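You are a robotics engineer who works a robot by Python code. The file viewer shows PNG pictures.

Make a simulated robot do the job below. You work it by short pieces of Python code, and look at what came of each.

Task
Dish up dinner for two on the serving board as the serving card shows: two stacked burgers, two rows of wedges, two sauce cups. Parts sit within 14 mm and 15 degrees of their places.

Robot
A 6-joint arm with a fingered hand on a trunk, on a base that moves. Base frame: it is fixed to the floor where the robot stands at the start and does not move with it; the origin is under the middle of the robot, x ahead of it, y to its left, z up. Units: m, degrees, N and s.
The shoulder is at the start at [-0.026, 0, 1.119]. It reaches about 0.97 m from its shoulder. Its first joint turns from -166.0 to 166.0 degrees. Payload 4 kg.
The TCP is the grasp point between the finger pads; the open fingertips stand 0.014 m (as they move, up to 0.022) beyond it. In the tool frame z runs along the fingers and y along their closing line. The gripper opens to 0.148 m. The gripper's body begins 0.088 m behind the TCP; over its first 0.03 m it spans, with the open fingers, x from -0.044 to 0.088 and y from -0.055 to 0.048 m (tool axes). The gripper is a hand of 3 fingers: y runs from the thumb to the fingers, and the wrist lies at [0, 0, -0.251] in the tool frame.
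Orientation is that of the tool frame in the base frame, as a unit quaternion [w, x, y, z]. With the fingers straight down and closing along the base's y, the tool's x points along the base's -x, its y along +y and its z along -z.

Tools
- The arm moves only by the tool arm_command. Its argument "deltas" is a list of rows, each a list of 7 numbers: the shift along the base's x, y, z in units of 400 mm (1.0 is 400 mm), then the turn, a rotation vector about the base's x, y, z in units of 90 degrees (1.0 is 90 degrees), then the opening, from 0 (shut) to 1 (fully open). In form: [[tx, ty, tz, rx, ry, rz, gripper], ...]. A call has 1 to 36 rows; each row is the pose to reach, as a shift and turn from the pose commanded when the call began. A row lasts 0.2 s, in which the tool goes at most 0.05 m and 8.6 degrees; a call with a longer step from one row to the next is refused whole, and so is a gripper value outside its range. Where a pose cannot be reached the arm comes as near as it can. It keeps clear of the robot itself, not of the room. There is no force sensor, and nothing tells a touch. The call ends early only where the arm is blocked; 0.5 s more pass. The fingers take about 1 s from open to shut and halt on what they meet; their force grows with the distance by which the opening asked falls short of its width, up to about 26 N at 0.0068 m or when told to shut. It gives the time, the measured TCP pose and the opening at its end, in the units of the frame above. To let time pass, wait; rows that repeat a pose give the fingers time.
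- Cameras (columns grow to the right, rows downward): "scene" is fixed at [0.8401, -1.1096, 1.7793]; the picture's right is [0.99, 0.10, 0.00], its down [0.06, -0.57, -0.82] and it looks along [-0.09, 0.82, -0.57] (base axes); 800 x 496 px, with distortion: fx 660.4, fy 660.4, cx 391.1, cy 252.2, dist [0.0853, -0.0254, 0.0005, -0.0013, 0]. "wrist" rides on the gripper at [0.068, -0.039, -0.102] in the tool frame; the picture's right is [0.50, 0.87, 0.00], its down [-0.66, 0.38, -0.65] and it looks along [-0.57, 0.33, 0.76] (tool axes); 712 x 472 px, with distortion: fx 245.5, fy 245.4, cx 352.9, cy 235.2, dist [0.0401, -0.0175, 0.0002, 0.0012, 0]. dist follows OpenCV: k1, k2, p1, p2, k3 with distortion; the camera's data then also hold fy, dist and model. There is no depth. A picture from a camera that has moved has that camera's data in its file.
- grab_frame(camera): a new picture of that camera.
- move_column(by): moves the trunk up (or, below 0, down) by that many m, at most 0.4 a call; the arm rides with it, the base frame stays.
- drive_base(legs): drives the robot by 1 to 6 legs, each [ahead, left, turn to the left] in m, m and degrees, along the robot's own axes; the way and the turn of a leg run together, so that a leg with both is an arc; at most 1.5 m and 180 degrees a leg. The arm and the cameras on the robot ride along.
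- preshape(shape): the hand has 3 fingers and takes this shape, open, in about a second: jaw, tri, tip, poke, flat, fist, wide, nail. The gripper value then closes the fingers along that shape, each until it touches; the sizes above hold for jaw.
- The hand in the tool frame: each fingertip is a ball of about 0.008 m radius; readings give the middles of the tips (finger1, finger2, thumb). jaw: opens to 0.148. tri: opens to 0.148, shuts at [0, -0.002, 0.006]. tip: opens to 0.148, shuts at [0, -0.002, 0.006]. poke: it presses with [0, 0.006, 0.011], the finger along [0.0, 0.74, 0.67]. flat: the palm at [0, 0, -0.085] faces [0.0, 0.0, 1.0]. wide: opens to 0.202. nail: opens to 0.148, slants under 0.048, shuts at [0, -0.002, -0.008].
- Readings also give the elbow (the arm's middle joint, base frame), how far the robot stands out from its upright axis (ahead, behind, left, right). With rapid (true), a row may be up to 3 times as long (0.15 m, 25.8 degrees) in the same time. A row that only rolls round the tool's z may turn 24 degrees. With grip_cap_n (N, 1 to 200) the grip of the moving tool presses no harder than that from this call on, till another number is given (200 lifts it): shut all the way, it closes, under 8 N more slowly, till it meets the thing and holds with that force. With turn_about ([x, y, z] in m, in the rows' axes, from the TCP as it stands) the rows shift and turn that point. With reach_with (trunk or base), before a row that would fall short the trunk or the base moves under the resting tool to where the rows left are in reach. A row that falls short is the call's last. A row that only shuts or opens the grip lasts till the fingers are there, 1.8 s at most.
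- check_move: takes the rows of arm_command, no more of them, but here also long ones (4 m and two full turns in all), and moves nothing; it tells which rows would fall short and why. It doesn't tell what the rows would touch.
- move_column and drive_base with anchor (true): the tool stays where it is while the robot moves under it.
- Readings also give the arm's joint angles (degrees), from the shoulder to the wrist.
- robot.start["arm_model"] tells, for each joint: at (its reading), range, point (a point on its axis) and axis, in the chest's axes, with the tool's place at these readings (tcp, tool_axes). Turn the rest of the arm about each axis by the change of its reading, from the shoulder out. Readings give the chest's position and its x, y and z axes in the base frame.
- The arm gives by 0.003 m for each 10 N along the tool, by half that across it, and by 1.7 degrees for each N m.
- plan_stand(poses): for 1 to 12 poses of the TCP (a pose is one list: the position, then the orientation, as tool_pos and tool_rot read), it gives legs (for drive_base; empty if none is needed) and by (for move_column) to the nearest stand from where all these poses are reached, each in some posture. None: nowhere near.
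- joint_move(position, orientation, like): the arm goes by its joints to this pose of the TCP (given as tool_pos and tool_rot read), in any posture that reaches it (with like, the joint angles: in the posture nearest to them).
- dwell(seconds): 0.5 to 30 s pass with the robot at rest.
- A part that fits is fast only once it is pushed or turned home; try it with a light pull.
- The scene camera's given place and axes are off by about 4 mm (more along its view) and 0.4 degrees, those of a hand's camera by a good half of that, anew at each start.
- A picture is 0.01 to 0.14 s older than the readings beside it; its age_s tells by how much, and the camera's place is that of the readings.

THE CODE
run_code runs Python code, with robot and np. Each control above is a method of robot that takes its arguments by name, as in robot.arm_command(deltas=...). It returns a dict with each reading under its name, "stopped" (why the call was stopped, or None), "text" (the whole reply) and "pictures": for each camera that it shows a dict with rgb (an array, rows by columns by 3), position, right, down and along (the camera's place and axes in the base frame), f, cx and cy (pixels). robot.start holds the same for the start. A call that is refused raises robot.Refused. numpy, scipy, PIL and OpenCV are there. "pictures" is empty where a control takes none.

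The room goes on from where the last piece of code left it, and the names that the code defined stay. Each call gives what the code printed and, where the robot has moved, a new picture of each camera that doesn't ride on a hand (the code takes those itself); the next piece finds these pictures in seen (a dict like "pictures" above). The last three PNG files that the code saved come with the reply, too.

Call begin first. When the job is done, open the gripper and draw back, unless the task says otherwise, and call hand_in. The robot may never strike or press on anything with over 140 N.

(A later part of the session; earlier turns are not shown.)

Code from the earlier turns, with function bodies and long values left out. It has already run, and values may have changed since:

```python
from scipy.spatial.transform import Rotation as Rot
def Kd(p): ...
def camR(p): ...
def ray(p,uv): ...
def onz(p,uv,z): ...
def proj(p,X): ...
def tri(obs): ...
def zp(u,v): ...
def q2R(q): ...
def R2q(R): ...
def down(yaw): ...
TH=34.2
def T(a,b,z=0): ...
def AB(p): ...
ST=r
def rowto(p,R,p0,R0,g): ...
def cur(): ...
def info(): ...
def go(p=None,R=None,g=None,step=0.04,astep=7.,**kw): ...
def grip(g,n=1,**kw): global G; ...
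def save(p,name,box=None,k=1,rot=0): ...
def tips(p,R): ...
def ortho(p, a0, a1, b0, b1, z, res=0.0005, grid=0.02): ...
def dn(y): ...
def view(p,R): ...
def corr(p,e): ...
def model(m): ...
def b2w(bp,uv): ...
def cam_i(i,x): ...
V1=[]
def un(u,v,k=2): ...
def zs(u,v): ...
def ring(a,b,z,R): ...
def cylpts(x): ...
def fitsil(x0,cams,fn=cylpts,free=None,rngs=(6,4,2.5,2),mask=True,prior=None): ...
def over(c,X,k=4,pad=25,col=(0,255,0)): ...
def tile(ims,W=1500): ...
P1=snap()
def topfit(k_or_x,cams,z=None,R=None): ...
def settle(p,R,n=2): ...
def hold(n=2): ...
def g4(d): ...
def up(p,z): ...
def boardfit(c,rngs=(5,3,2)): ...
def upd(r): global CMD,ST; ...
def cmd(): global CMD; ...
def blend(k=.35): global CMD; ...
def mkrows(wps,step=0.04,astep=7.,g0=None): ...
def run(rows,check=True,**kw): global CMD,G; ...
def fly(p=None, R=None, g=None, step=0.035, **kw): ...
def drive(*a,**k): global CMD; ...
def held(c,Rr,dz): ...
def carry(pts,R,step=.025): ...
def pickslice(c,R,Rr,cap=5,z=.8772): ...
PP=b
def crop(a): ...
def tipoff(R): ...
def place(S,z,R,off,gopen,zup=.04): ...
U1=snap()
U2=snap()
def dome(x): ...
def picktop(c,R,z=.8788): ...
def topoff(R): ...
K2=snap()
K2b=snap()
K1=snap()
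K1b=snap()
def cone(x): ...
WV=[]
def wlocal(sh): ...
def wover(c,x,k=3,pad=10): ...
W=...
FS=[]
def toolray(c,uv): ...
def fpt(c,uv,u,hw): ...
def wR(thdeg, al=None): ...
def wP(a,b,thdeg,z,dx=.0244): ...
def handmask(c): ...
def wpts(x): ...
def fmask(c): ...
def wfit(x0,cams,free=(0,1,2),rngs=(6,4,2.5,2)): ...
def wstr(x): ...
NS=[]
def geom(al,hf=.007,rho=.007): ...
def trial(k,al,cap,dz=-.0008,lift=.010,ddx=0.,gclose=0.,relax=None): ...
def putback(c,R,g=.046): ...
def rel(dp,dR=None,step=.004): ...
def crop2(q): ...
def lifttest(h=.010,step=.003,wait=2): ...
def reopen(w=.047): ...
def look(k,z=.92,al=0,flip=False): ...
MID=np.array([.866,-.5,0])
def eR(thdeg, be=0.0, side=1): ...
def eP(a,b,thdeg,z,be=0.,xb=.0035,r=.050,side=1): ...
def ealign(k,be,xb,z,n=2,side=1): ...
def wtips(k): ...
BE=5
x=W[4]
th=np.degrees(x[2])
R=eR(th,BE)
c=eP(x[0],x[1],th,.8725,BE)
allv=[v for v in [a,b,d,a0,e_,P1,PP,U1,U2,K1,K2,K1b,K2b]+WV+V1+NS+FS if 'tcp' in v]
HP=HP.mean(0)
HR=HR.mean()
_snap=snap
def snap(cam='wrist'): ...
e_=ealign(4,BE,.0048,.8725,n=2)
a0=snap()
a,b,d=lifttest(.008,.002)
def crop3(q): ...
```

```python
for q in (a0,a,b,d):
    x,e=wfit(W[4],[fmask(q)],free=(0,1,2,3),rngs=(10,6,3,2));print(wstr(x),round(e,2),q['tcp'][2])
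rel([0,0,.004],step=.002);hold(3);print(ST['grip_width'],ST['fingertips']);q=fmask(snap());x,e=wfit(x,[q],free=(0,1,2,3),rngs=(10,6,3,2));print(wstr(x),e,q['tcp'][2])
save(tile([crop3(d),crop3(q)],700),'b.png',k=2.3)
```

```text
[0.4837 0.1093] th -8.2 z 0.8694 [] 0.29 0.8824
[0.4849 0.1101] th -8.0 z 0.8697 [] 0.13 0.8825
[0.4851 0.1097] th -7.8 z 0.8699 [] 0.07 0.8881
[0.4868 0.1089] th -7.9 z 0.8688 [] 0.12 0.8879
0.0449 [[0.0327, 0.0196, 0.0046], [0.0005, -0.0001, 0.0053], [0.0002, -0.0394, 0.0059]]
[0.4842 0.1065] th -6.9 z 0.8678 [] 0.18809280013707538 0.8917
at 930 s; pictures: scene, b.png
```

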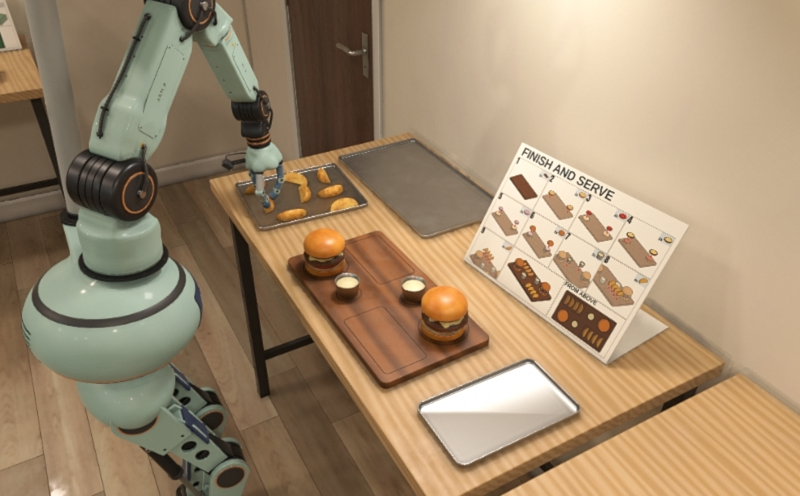

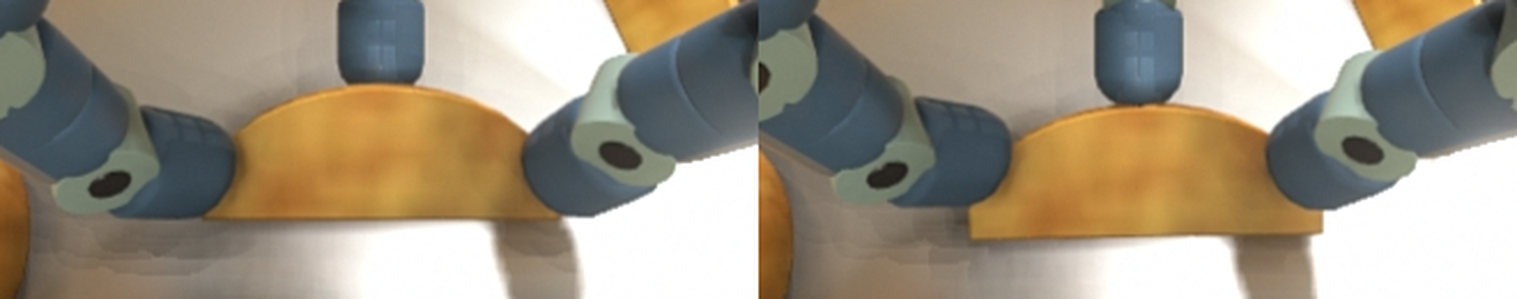

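```python
grip(g4(.097),n=3);rel([0,0,.01]);W[4][3]=.868
def endpick(k,be,xb,cap,side=1,press=.001,wait=8):
    ealign(k,be,xb,.8725,n=0,side=side);x=W[k];th=np.degrees(x[2]);R=eR(th,be,side);c=eP(x[0],x[1],th,.8740,be,xb,side=side)
    fly(c+[0,0,.002],R,step=.006);ealign(k,be,xb,.8725,n=1,side=side)
    rel([0,0,-.002-press]);hold(2);print(wtips(k).tolist(),round(ST['tool_pos'][2]-cmd()[0][2],4));a0=snap()
    grip(0,n=1,grip_cap_n=cap);last=None
    for i in range(wait):
        hold(3);r_=np.round(np.linalg.norm(np.array(ST['fingertips'])[:,:2],axis=1),4);print(ST['time'],ST['grip_width'],r_,np.array(ST['fingertips'])[:,2])
        if last is not None and np.abs(r_-last).max()<.0003:break
        last=r_
    print(wtips(k).tolist());return a0
a0=endpick(4,3,.0035,4);a,b,d=lifttest(.008,.002)
save(tile([crop3(q) for q in (a0,a,b,d)],700),'b.png',k=2.3)
```

```text
align [0.4847 0.1067] th -6.7 z 0.8680 [] 0.24 [ 1.8 -2.4  0. ] [-0.6  2.1  1.9]
align [0.4856 0.1065] th -6.6 z 0.8680 [] 0.26 [ 0.7 -0.4  0. ] [-0.2  0.2  0.1]
align [0.4856 0.1068] th -6.3 z 0.8680 [] 0.21 [-0.2  0.2  0. ] [-0.1 -0.3  0.3]
[[0.0009, 0.0485, 0.8721], [0.0842, -0.0006, 0.8762], [-0.0, -0.0485, 0.8729]] -0.0002
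938.1 0.0752 [0.054  0.0268 0.0521] [0.006  0.0059 0.0068]
939.2 0.0666 [0.054  0.009  0.0521] [0.006  0.0055 0.0068]
940.0 0.0629 [0.0511 0.0062 0.0498] [0.0064 0.0048 0.006 ]
940.9 0.0626 [0.0511 0.0062 0.0498] [0.0064 0.0048 0.006 ]
[[0.0037, 0.0448, 0.8729], [0.0343, 0.0001, 0.8758], [0.0029, -0.043, 0.873]]
shut 0.8803 0.0626 [[0.0438, 0.0264, 0.0064], [-0.0053, 0.0033, 0.0048], [0.0001, -0.0498, 0.006]]
up 0.8881 0.0216 [[0.024, 0.014, 0.0065], [-0.0026, 0.0018, 0.0057], [0.0002, -0.022, 0.0059]]
0.0077
at 945 s; pictures: scene, b.png
```

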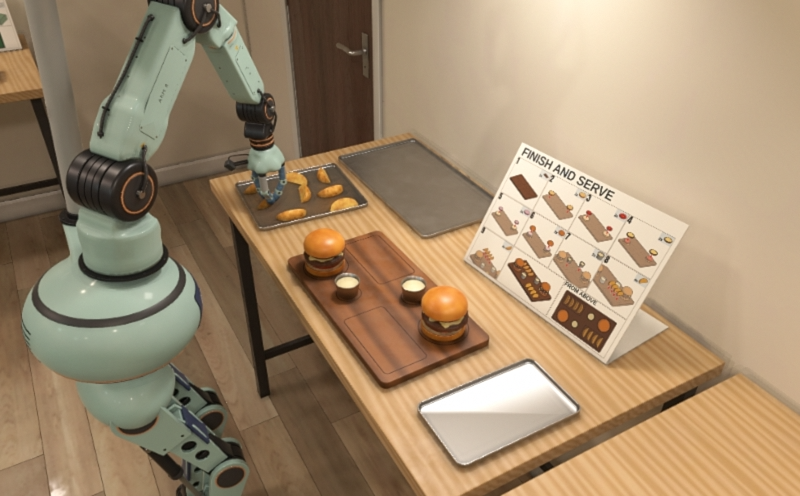

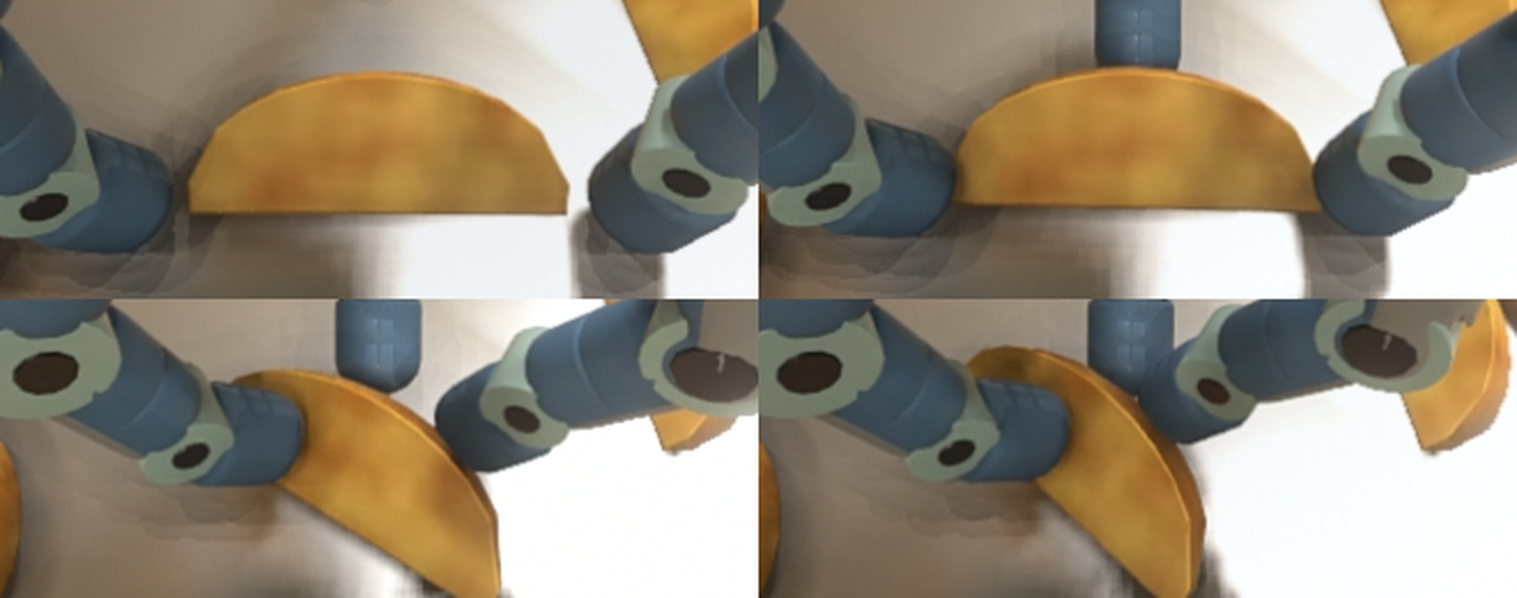

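```python
grip(g4(.06),n=3);rel([0,0,.05],step=.012);fly(T(.52,.10,.99),dn(-38),g=1.);e_=snap();save(ortho(e_,.44,.68,-.03,.25,.868,res=.0004),'c.png')
```

```text
at 949 s; pictures: scene, c.png
```

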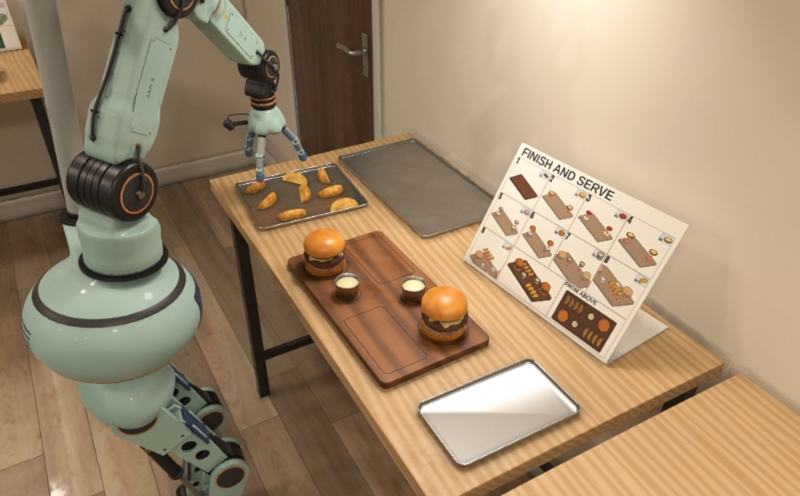

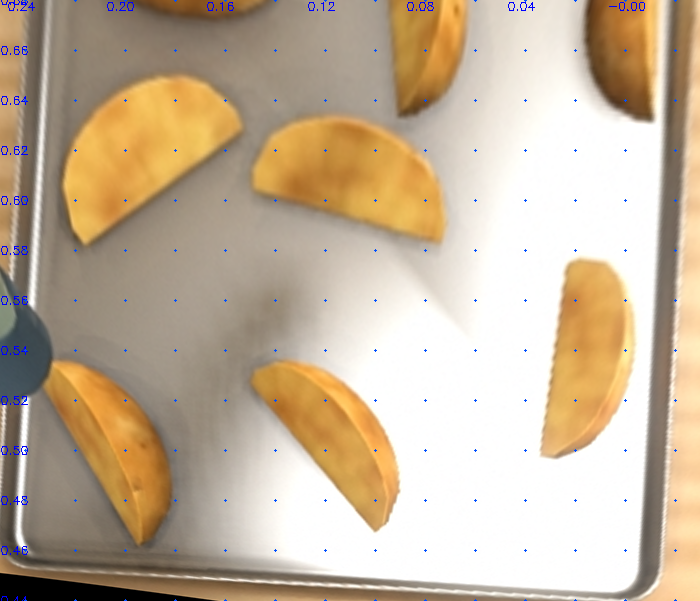

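```python
W[4][:4]=[.498,.125,np.radians(-50),.868];W[4],e=wfit(W[4],[e_]);print(wstr(W[4]),e)
fly(T(.52,.10,.97),dn(-110));look(4)
x=W[4];th=np.degrees(x[2]);R=wR(th,14);c=wP(x[0],x[1],th,.8812,.0325)
fly(up(c,.905),R,g=g4(.052),step=.012);fly(up(c,.892),R,step=.008);go(c,R,step=.004);hold(2);print(wtips(4).tolist())
grip(0,n=1,grip_cap_n=3);hold(4);print(ST['grip_width'],ST['fingertips'])
t=np.radians(th);rel(T(-.002*np.cos(t),-.002*np.sin(t),-.001));hold(3);print(ST['grip_width'],ST['fingertips'])
grip(0,n=5,grip_cap_n=7);print(ST['grip_width'],ST['fingertips'])
q=fmask(snap());W[4],e=wfit(W[4],[q]);print(wstr(W[4]),wtips(4).tolist());ims=[wover(q,W[4],k=3,pad=22)]
for i in range(5):
    rel([0,0,.0015]);hold(2);q=snap();ims.append(wover(q,W[4],k=3,pad=22));print(ST['tool_pos'][2],ST['grip_width'],wtips(4).tolist())
save(tile(ims,1200),'b.png',k=1.4)
```

```text
[0.4972 0.1253] th -50.2 z 0.8680 [] 0.199581447158182
wedge 4 [0.4971 0.1279] th -50.4 z 0.8680 [] 0.19
[[0.0469, 0.0289, 0.873], [0.0478, -0.0293, 0.8728], [-0.0021, -0.0014, 0.8855]]
0.0213 [[0.0069, 0.0054, 0.0051], [-0.0084, 0.0061, 0.0052], [-0.0005, -0.0245, 0.0068]]
0.0216 [[0.0069, 0.0054, 0.0051], [-0.0082, 0.0048, 0.0047], [0.0002, -0.0266, 0.0057]]
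0.0194 [[0.0069, 0.0054, 0.0051], [-0.0082, 0.0048, 0.0047], [-0.0001, -0.0247, 0.0063]]
[0.4965 0.1279] th -49.0 z 0.8680 [] [[0.035, 0.0062, 0.8745], [0.0342, -0.0089, 0.875], [0.0054, -0.0001, 0.8805]]
0.8823 0.02 [[0.0339, 0.0044, 0.8769], [0.0338, -0.0084, 0.8762], [0.0047, -0.0002, 0.8821]]
0.882 0.0199 [[0.0329, 0.006, 0.8777], [0.0337, -0.0079, 0.8759], [0.005, 0.0007, 0.8817]]
0.886 0.0193 [[0.0331, 0.0042, 0.8817], [0.0338, -0.0097, 0.8799], [0.0052, -0.0011, 0.8857]]
0.8861 0.019 [[0.034, 0.0069, 0.8818], [0.0341, -0.0064, 0.8818], [0.0077, 0.0015, 0.8869]]
0.8886 0.0164 [[0.0326, 0.006, 0.8834], [0.033, -0.0068, 0.8828], [0.0084, 0.0002, 0.8888]]
at 970 s; pictures: scene, b.png
```

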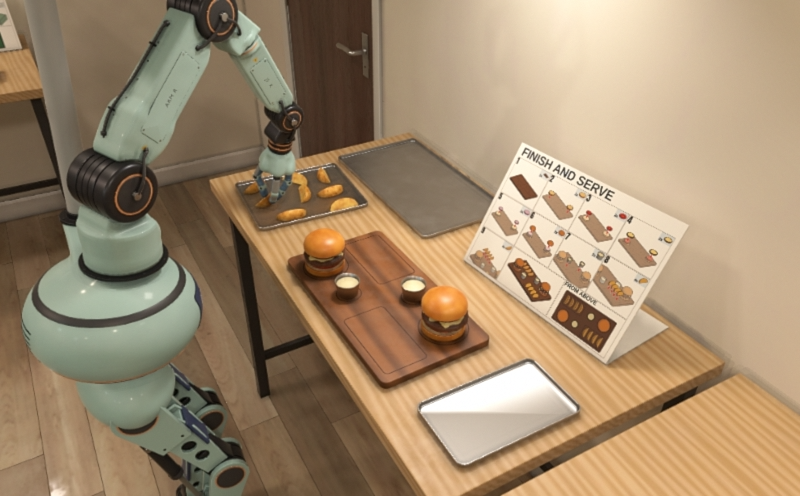

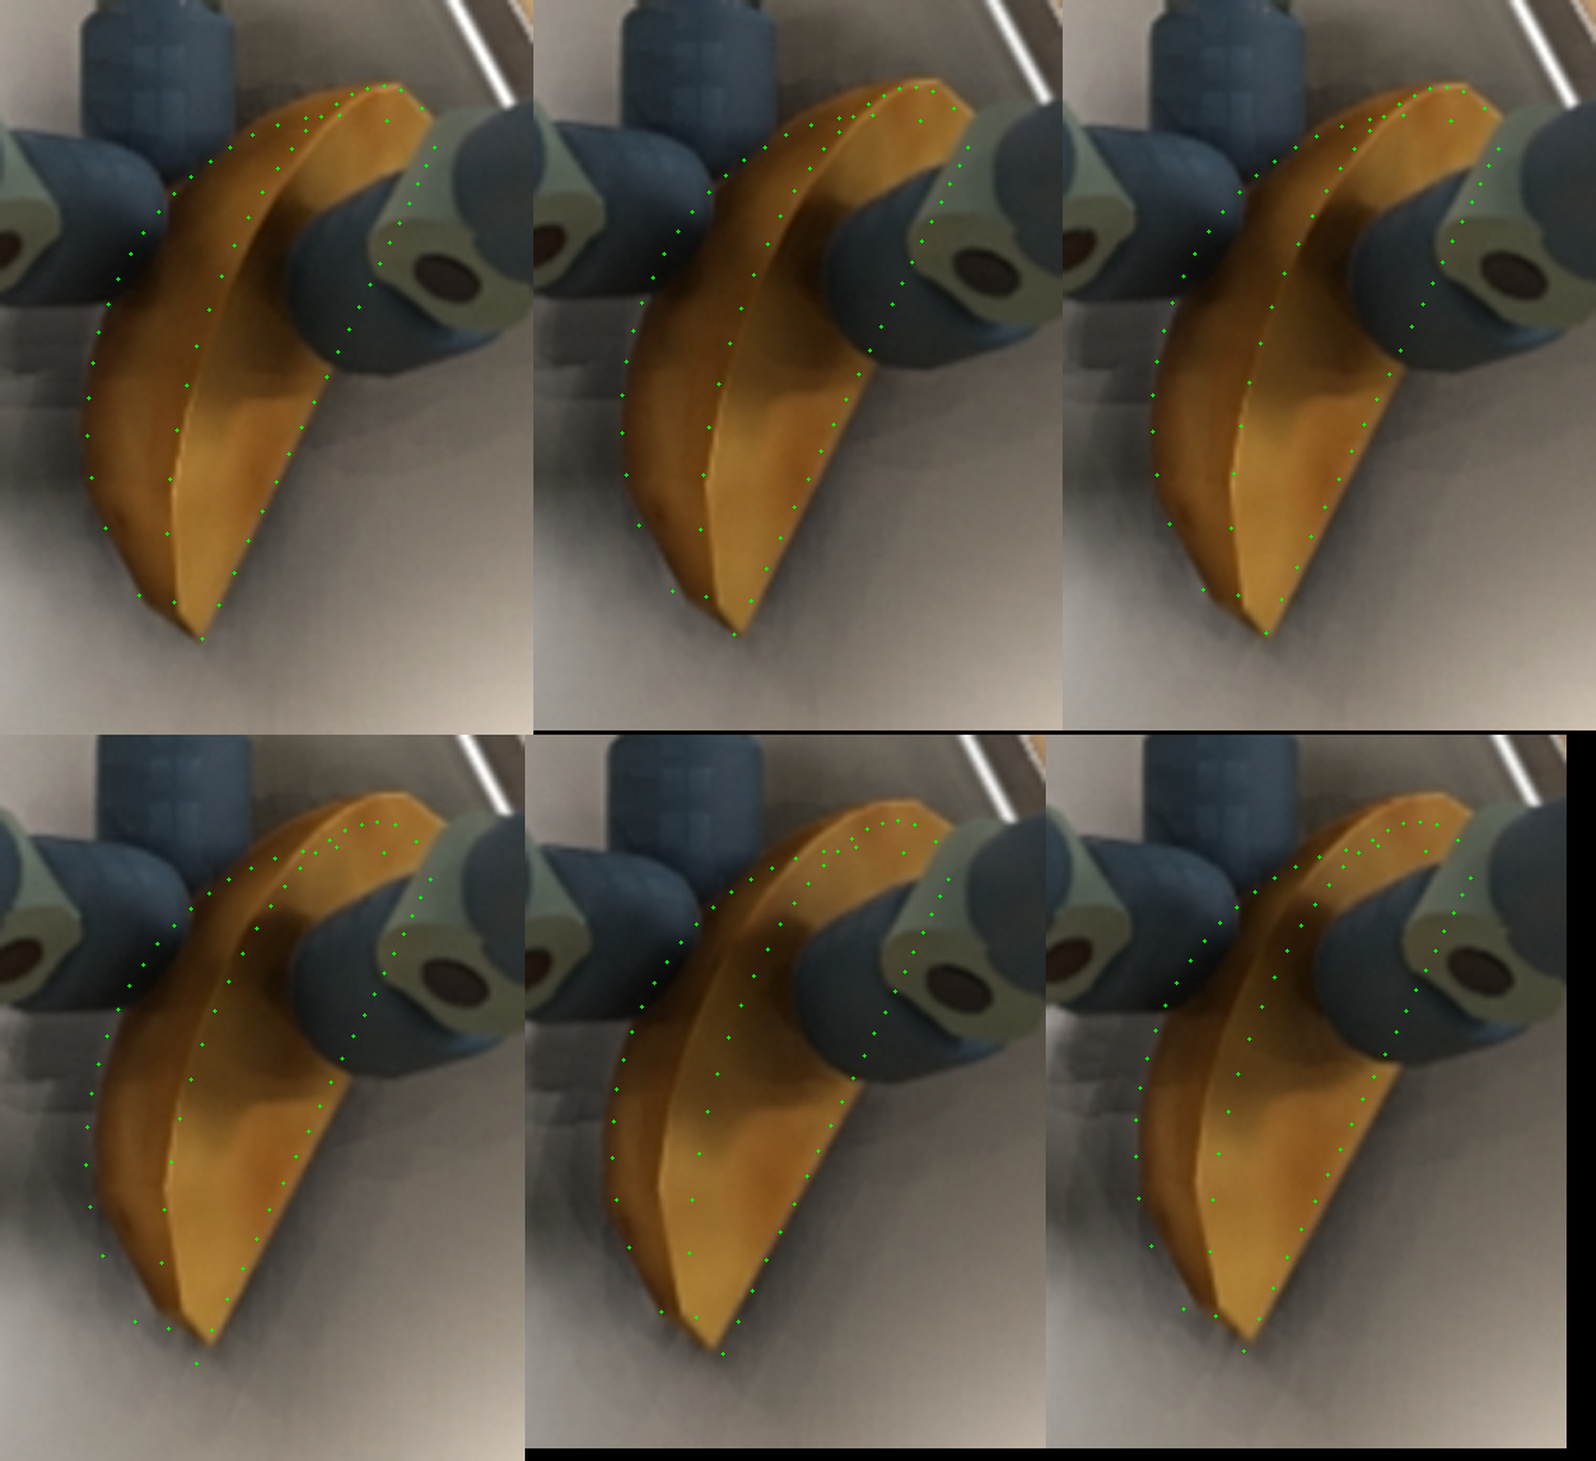

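```python
rel([0,0,-.006],step=.002);grip(g4(.05),n=3);rel([0,0,.04],step=.01);look(4)
def eP(a,b,thdeg,z,be=0.,xb=.0035,r=.048,side=1):
    t=np.radians(thdeg);return T(a+xb*np.cos(t),b+xb*np.sin(t),z)-eR(thdeg,be,side).apply(MID*r/2+[0,0,.006])
fly(T(.54,.08,.98),dn(-60));fly(None,dn(20))
x=W[7];th=np.degrees(x[2]);BE=10;R=eR(th,BE,-1);c=eP(x[0],x[1],th,.8735,BE,.015,side=-1)
fly(c+[0,0,.06],R,g=g4(.097));fly(c+[0,0,.022],R,step=.012)
a0=endpick(7,BE,.015,4,side=-1,press=.0015);a=snap()
save(tile([q['rgb'][::-1,::-1][130:370,200:530] for q in (a0,a)]),'b.png',k=2.3)
```

```text
wedge 4 [0.4965 0.1278] th -52.9 z 0.8680 [] 0.2
align [0.5359 0.0298] th -97.9 z 0.8680 [] 0.32 [0.9 0.1 0. ] [-0.  -0.1  0.2]
align [0.5368 0.0291] th -98.7 z 0.8680 [] 0.57 [ 0.6 -0.6  0. ] [-0.  -0.1 -0.6]
align [0.5364 0.0285] th -99.6 z 0.8680 [] 0.59 [-0.3 -0.2  0. ] [ 0.1 -0.2 -1.1]
[[0.0179, -0.0497, 0.8727], [-0.065, -0.002, 0.8866], [0.0171, 0.0493, 0.874]] 0.0009
992.0 0.0682 [0.0453 0.0287 0.0481] [0.006  0.0063 0.006 ]
993.1 0.0595 [0.0453 0.0104 0.0481] [0.006  0.0058 0.006 ]
994.0 0.0541 [0.0426 0.002  0.0444] [0.006  0.003  0.0054]
994.7 0.0538 [0.0426 0.002  0.0444] [0.006  0.003  0.0054]
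[[0.0104, -0.0379, 0.8731], [-0.0109, -0.0005, 0.8797], [0.0122, 0.0383, 0.8731]]
at 995 s; pictures: scene, b.png
```

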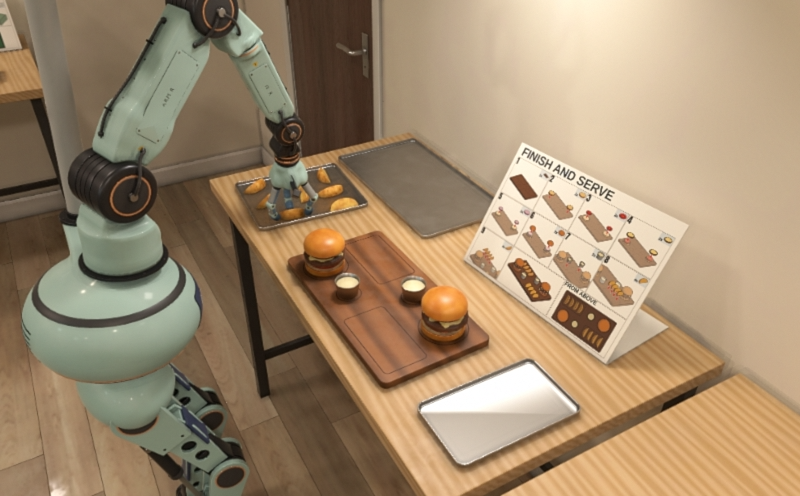

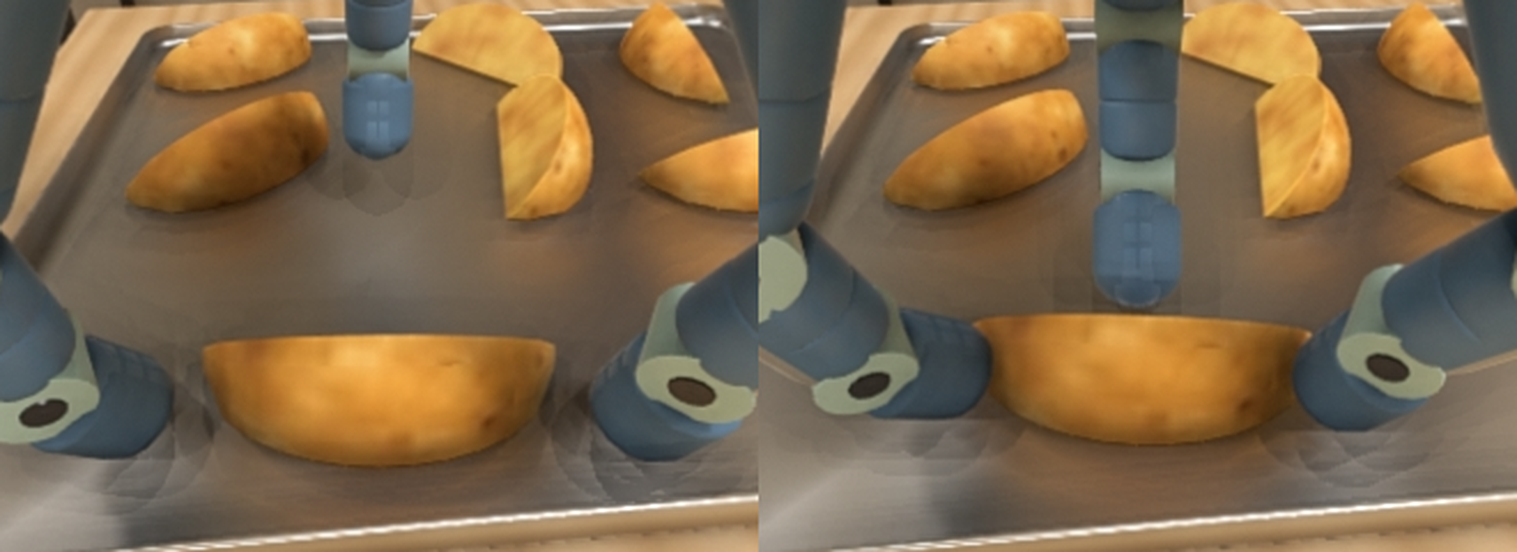

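```python
a,b,d=lifttest(.010,.002)
def crop4(q): return q['rgb'][::-1,::-1][190:350,220:510]
save(tile([crop4(q) for q in (a,b,d)],600),'b.png',k=2.6)
```

```text
shut 0.8823 0.0538 [[0.0358, 0.0231, 0.006], [-0.0017, 0.0011, 0.003], [0.0003, -0.0444, 0.0054]]
up 0.8929 0.0224 [[0.0209, 0.0114, 0.0055], [-0.0027, 0.0012, 0.0061], [0.0, -0.0234, 0.0071]]
0.0222
at 999 s; pictures: scene, b.png
```

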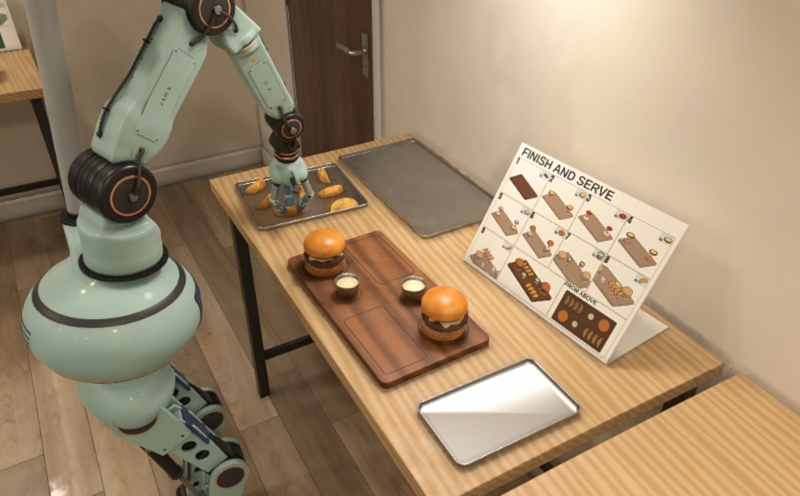

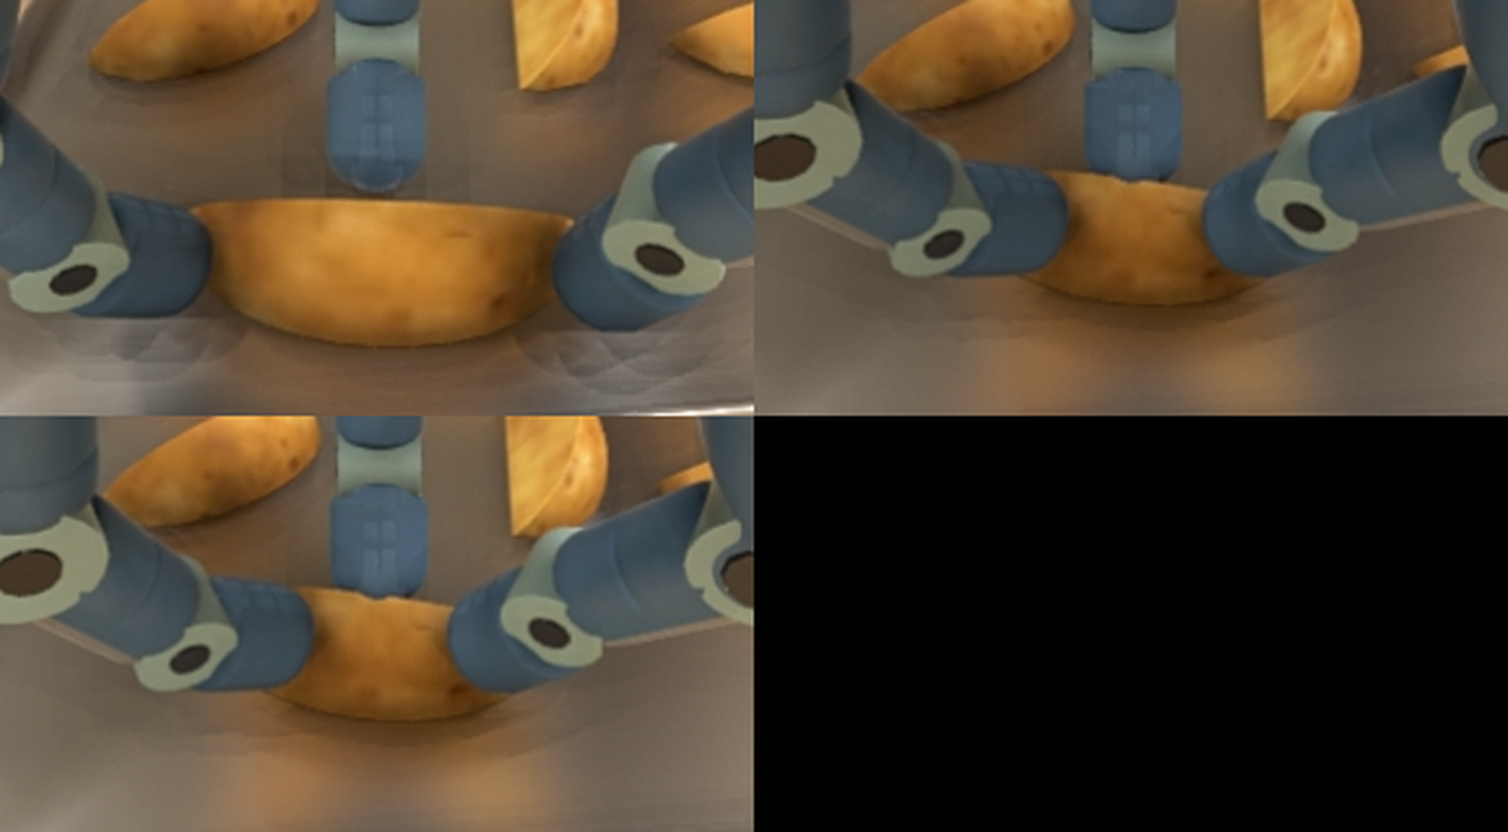

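```python
grip(g4(.097),n=4);rel([0,0,.02],step=.01)
e_=fmask(snap());W[7][1]+=.008;W[7],e=wfit(W[7],[e_],rngs=(14,8,5,3,2));print(wstr(W[7]),e);save(wover(e_,W[7],k=3,pad=30),'a.png')
def eP(a,b,thdeg,z,be=0.,xb=.0035,r=.053,side=1):
    t=np.radians(thdeg);return T(a+xb*np.cos(t),b+xb*np.sin(t),z)-eR(thdeg,be,side).apply(MID*r/2+[0,0,.006])
a0=endpick(7,6,.005,4,side=-1,press=.002);a,b,d=lifttest(.010,.002)
save(tile([crop4(q) for q in (a0,a,b,d)],600),'b.png',k=2.6)
```

```text
[0.5409 0.0506] th -106.1 z 0.8680 [] 0.43911450086799675
align [0.5409 0.0507] th -106.5 z 0.8680 [] 0.41 [ 8.8 33.2  0. ] [-3.8 -1.7 -8. ]
align [0.5406 0.0496] th -108.5 z 0.8680 [] 0.51 [ 1.1 -1.1  0. ] [ 0.1 -0.2 -2.2]
align [0.5409 0.0492] th -108.5 z 0.8680 [] 0.51 [-0.9 -0.3  0. ] [-0.  -0.1 -0.2]
[[0.0073, -0.0474, 0.8734], [-0.0774, 0.0006, 0.8823], [0.0063, 0.0497, 0.8733]] 0.0013
1008.6 0.0811 [0.0522 0.034  0.0545] [0.0062 0.0068 0.0056]
1009.7 0.0706 [0.0522 0.0135 0.0545] [0.0062 0.0062 0.0056]
1010.7 0.0629 [0.0501 0.0016 0.0505] [0.0062 0.0035 0.0052]
1011.4 0.0626 [0.0501 0.0003 0.05  ] [0.0062 0.0025 0.006 ]
1012.1 0.0619 [0.0501 0.0003 0.05  ] [0.0062 0.0025 0.006 ]
[[0.0032, -0.0429, 0.8736], [-0.0203, 0.0007, 0.8798], [0.0045, 0.0439, 0.8736]]
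shut 0.8823 0.0619 [[0.0431, 0.0256, 0.0062], [0.0003, 0.0001, 0.0025], [0.0003, -0.05, 0.006]]
up 0.8914 0.0484 [[0.0344, 0.0224, 0.0063], [0.0046, -0.0028, 0.002], [0.0002, -0.0438, 0.0049]]
0.0484
at 1016 s; pictures: scene, a.png, b.png
```

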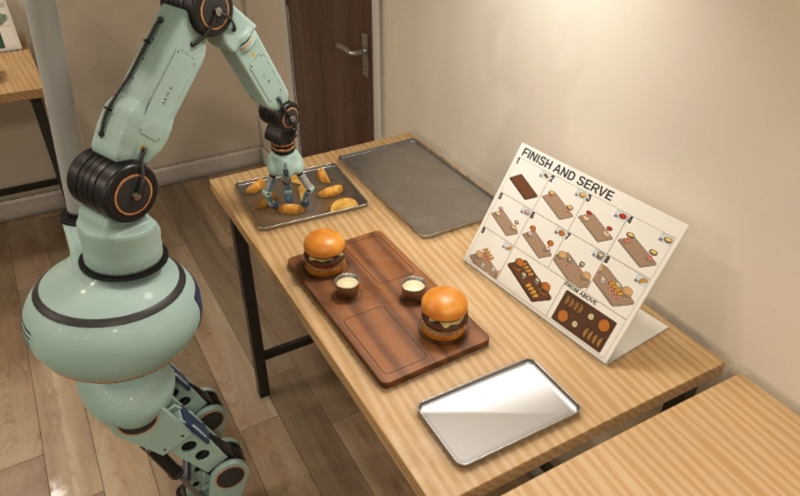

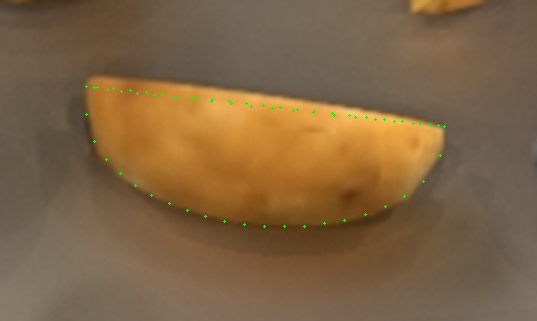

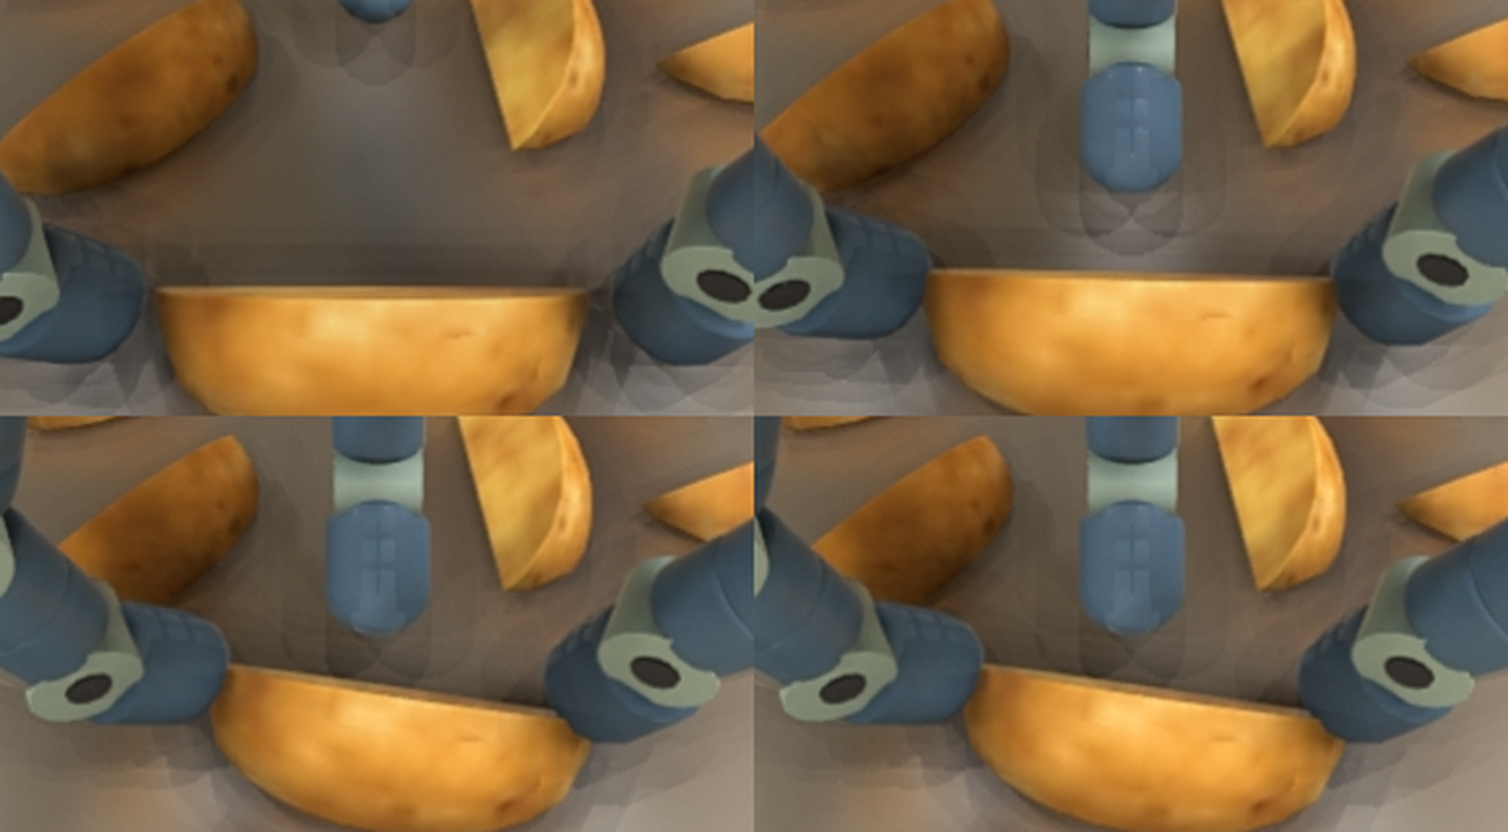

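```python
grip(g4(.097),n=4);rel([0,0,.03],step=.01)
for k in W: W[k][3]=.869
e_=fmask(snap());W[7],e=wfit(W[7],[e_],rngs=(14,8,5,3,2));print(wstr(W[7]),e)
fly(T(.54,.08,.98),dn(0),g=g4(.047));fly(None,dn(-70));fly(None,dn(-140));look(4)
def jaw2(k,al,cap,z,seat=.002):
    x=W[k];th=np.degrees(x[2]);R=wR(th,al);c=wP(x[0],x[1],th,z,.0325)
    fly(up(c,.905),R,g=g4(.060 if al<9 else .052),step=.012);fly(up(c,.892),R,step=.008);go(c,R,step=.004);hold(2);print(wtips(k).tolist())
    grip(0,n=1,grip_cap_n=3);hold(6);print(ST['grip_width'],ST['fingertips'])
    t=np.radians(th);rel(T(-seat*np.cos(t),-seat*np.sin(t),-.001));hold(3)
    grip(0,n=6,grip_cap_n=cap);print(ST['grip_width'],ST['fingertips'])
def steplift(k,n=4,dz=.0025):
    q=fmask(snap());W[k],e=wfit(W[k],[q]);print(wstr(W[k]),wtips(k).tolist());ims=[wover(q,W[k],k=2,pad=25)]
    for i in range(n):
        rel([0,0,dz]);hold(2);q=snap();ims.append(wover(q,W[k],k=2,pad=25));print(ST['tool_pos'][2],ST['grip_width'],wtips(k).tolist())
    save(tile(ims,1400),'b.png',k=1.25)
jaw2(4,5,7,.8805);steplift(4)
```

```text
[0.5486 0.0538] th -117.3 z 0.8690 [] 0.39598099471668324
wedge 4 [0.4969 0.1283] th -52.8 z 0.8690 [] 0.19
[[0.051, 0.0333, 0.8724], [0.0506, -0.033, 0.8729], [-0.005, 0.0005, 0.878]]
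0.0259 [[0.019, 0.0124, 0.0066], [-0.0202, 0.0115, 0.0055], [0.0003, -0.0181, 0.0058]]
0.025 [[0.019, 0.0121, 0.0052], [-0.0202, 0.0115, 0.0055], [0.0003, -0.0181, 0.0058]]
Traceback (most recent call last):
  File "code96", line 17, in <module>
    jaw2(4,5,7,.8805);steplift(4)
                      ~~~~~~~~^^^
  File "code96", line 13, in steplift
    q=fmask(snap());W[k],e=wfit(W[k],[q]);print(wstr(W[k]),wtips(k).tolist());ims=[wover(q,W[k],k=2,pad=25)]
                           ~~~~^^^^^^^^^^
  File "code71", line 31, in wfit
    s=least_squares(res,x[free],loss='soft_l1',f_scale=.5,x_scale=np.array([.001,.001,.02,.001,.001,.001,.02,.01,.02,.02])[free]);x[free]=s.x
  File "code71", line 30, in res
    xx=x.copy();xx[free]=y;X=wpts(xx);return np.concatenate([((proj(c,X[i]*(1-w)+X[j]*w)-o)*n).sum(1) for c,i,j,w,o,n in obs])
                                             ~~~~~~~~~~~~~~^^^^^^^^^^^^^^^^^^^^^^^^^^^^^^^^^^^^^^^^^^^^^^^^^^^^^^^^^^^^^^^^^^^
ValueError: need at least one array to concatenate
at 1039 s; pictures: scene
```

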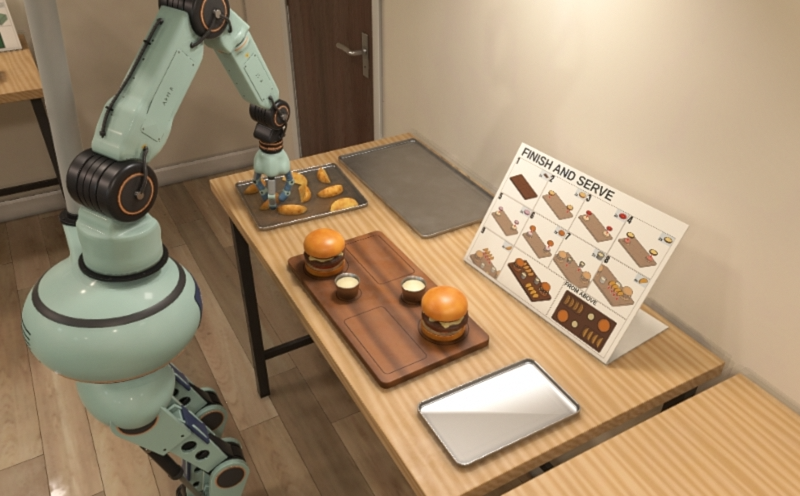

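```python
grip(g4(.05),n=4);rel([0,0,.04],step=.01)
t=W[4][2];W[4][0]+=.014*np.cos(t);W[4][1]+=.014*np.sin(t);look(4)
def jaw2(k,al,cap,seat=.001,pin=.001):
    x=W[k];th=np.degrees(x[2]);R=wR(th,al);A=np.radians(al)
    D=(.0060+.0355*.766-.0055*.643)/(np.cos(A)*.766+np.sin(A)*.643);rt=D-.004
    zc=.8738+.004*np.sin(A)+.006*np.cos(A);c=wP(x[0],x[1],th,zc,.0355-.004*np.cos(A)+.006*np.sin(A)+pin);w_=2*(rt-.008)
    print('rt',rt)
    fly(up(c,.905),R,g=g4(w_),step=.012);fly(up(c,.892),R,step=.008);go(c,R,step=.003);hold(2);print(wtips(k).tolist())
    grip(0,n=1,grip_cap_n=3);hold(6);print(ST['grip_width'],ST['fingertips'])
    t=np.radians(th);rel(T(-(seat+pin)*np.cos(t),-(seat+pin)*np.sin(t),-.0005));hold(3)
    grip(0,n=6,grip_cap_n=cap);print(ST['grip_width'],ST['fingertips'])
def steplift(k,n=4,dz=.0025):
    q=fmask(snap())
    try: W[k],e=wfit(W[k],[q],rngs=(12,6,3,2))
    except ValueError: print('no fit')
    print(wstr(W[k]),wtips(k).tolist());ims=[wover(q,W[k],k=2,pad=25)]
    for i in range(n):
        rel([0,0,dz]);hold(2);q=snap();ims.append(wover(q,W[k],k=2,pad=25));print(ST['tool_pos'][2],ST['grip_width'],wtips(k).tolist())
    save(tile(ims,1400),'b.png',k=1.25)
jaw2(4,6,7);steplift(4)
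```

```text
wedge 4 [0.5029 0.1186] th -53.3 z 0.8690 [] 0.31
rt 0.031773151843760575
[[0.0485, 0.027, 0.8738], [0.0462, -0.0279, 0.8731], [0.0014, 0.0007, 0.8787]]
0.0222 [[0.0093, 0.006, 0.0049], [-0.0092, 0.0057, 0.0058], [0.0003, -0.0254, 0.0059]]
0.0225 [[0.0067, 0.0061, 0.0041], [-0.0083, 0.0058, 0.0051], [0.0003, -0.0254, 0.0059]]
[0.5056 0.1191] th -52.0 z 0.8690 [] [[0.0346, 0.0047, 0.8756], [0.0338, -0.0103, 0.8747], [0.0029, -0.0009, 0.8773]]
0.8819 0.0226 [[0.0353, 0.0045, 0.8775], [0.0357, -0.0092, 0.876], [0.0043, -0.0009, 0.8788]]
0.8853 0.0197 [[0.033, 0.0039, 0.8813], [0.0336, -0.0097, 0.8809], [0.006, -0.0009, 0.8834]]
0.8879 0.0163 [[0.0331, 0.004, 0.8838], [0.0326, -0.0094, 0.8824], [0.0081, -0.0018, 0.8847]]
0.89 0.0161 [[0.0337, 0.0038, 0.8859], [0.0332, -0.0096, 0.8845], [0.0098, -0.0021, 0.8873]]
at 1058 s; pictures: scene, b.png
```

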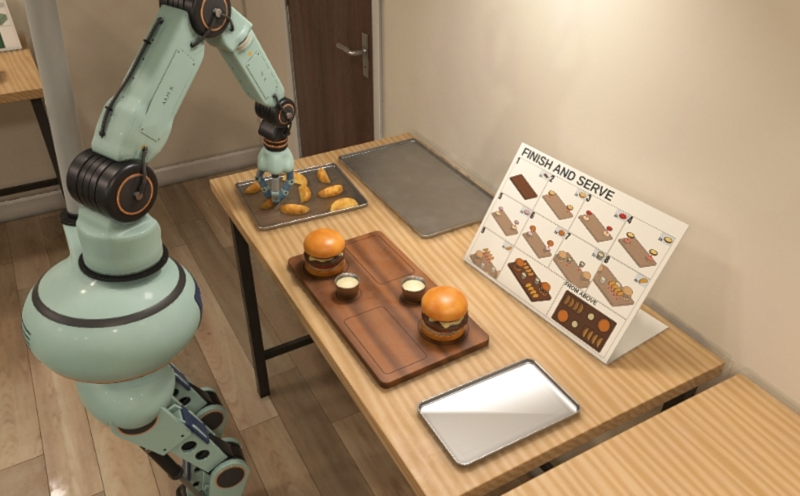

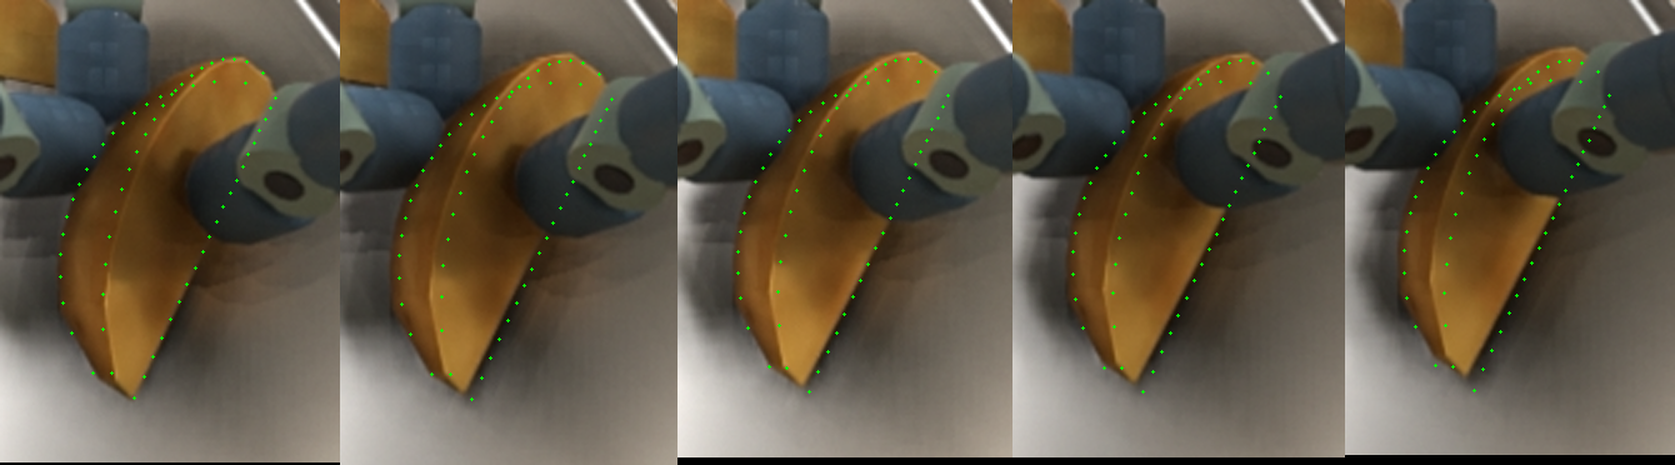

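```python
rel([0,0,-.004],step=.002);grip(g4(.055),n=4);rel([0,0,.04],step=.01)
look(4)
print(info())
c=snap('wrist'); 
from PIL import Image
Image.fromarray(c['rgb']).resize((1424,944),Image.LANCZOS).save('w.png')
```

```text
wedge 4 [0.5064 0.118 ] th -54.6 z 0.8690 [] 0.19
t 1063.3 tcpAB [0.5191 0.1033 0.9203] rot [  -0.3   -0.1 -141.8] w 0.0463 J [-34.3, 29.5, 0.0, 112.4, -5.5, 33.4, 90.5] base [ 0.15  -0.158] -0.3
None
at 1063 s; pictures: scene, w.png
```

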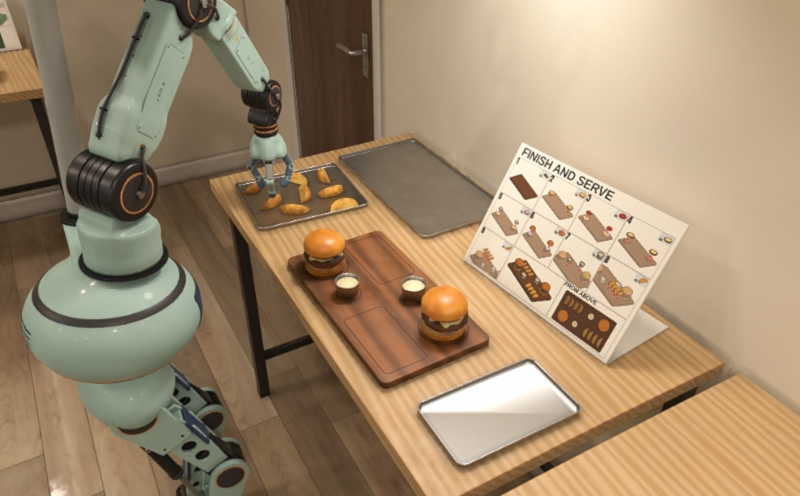

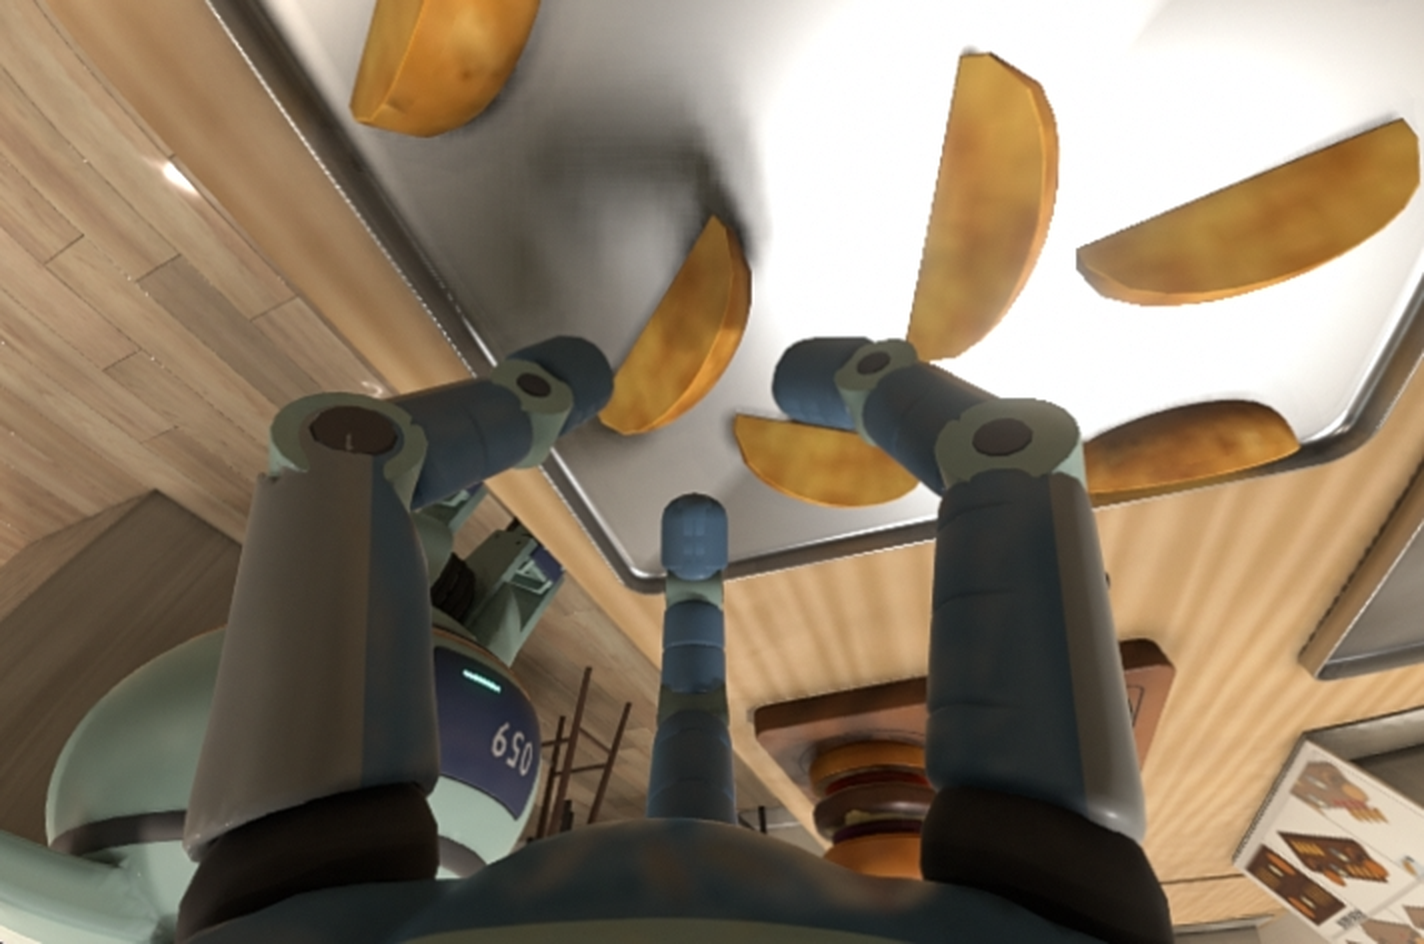

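```python
go(up(cur()[0],.95))
go(T(.62,.04,.96),dn(-70))
q=look(8)
print(info())
save(ortho(q,.60,.76,-.06,.06,.869,res=.0002),'a.png')
Image.fromarray(q['rgb'][::-1,::-1]).resize((1424,944),Image.LANCZOS).save('w.png')
```

```text
wedge 8 [ 0.6696 -0.0123] th 88.0 z 0.8690 [] 0.25
t 1069.5 tcpAB [0.6695 0.0095 0.9206] rot [ 0.2 -0.2 -0.8] w 0.0463 J [-17.4, 39.3, 0.0, 90.3, -2.5, 44.8, -70.1] base [ 0.15  -0.158] -0.3
None
at 1070 s; pictures: scene, a.png, w.png
```

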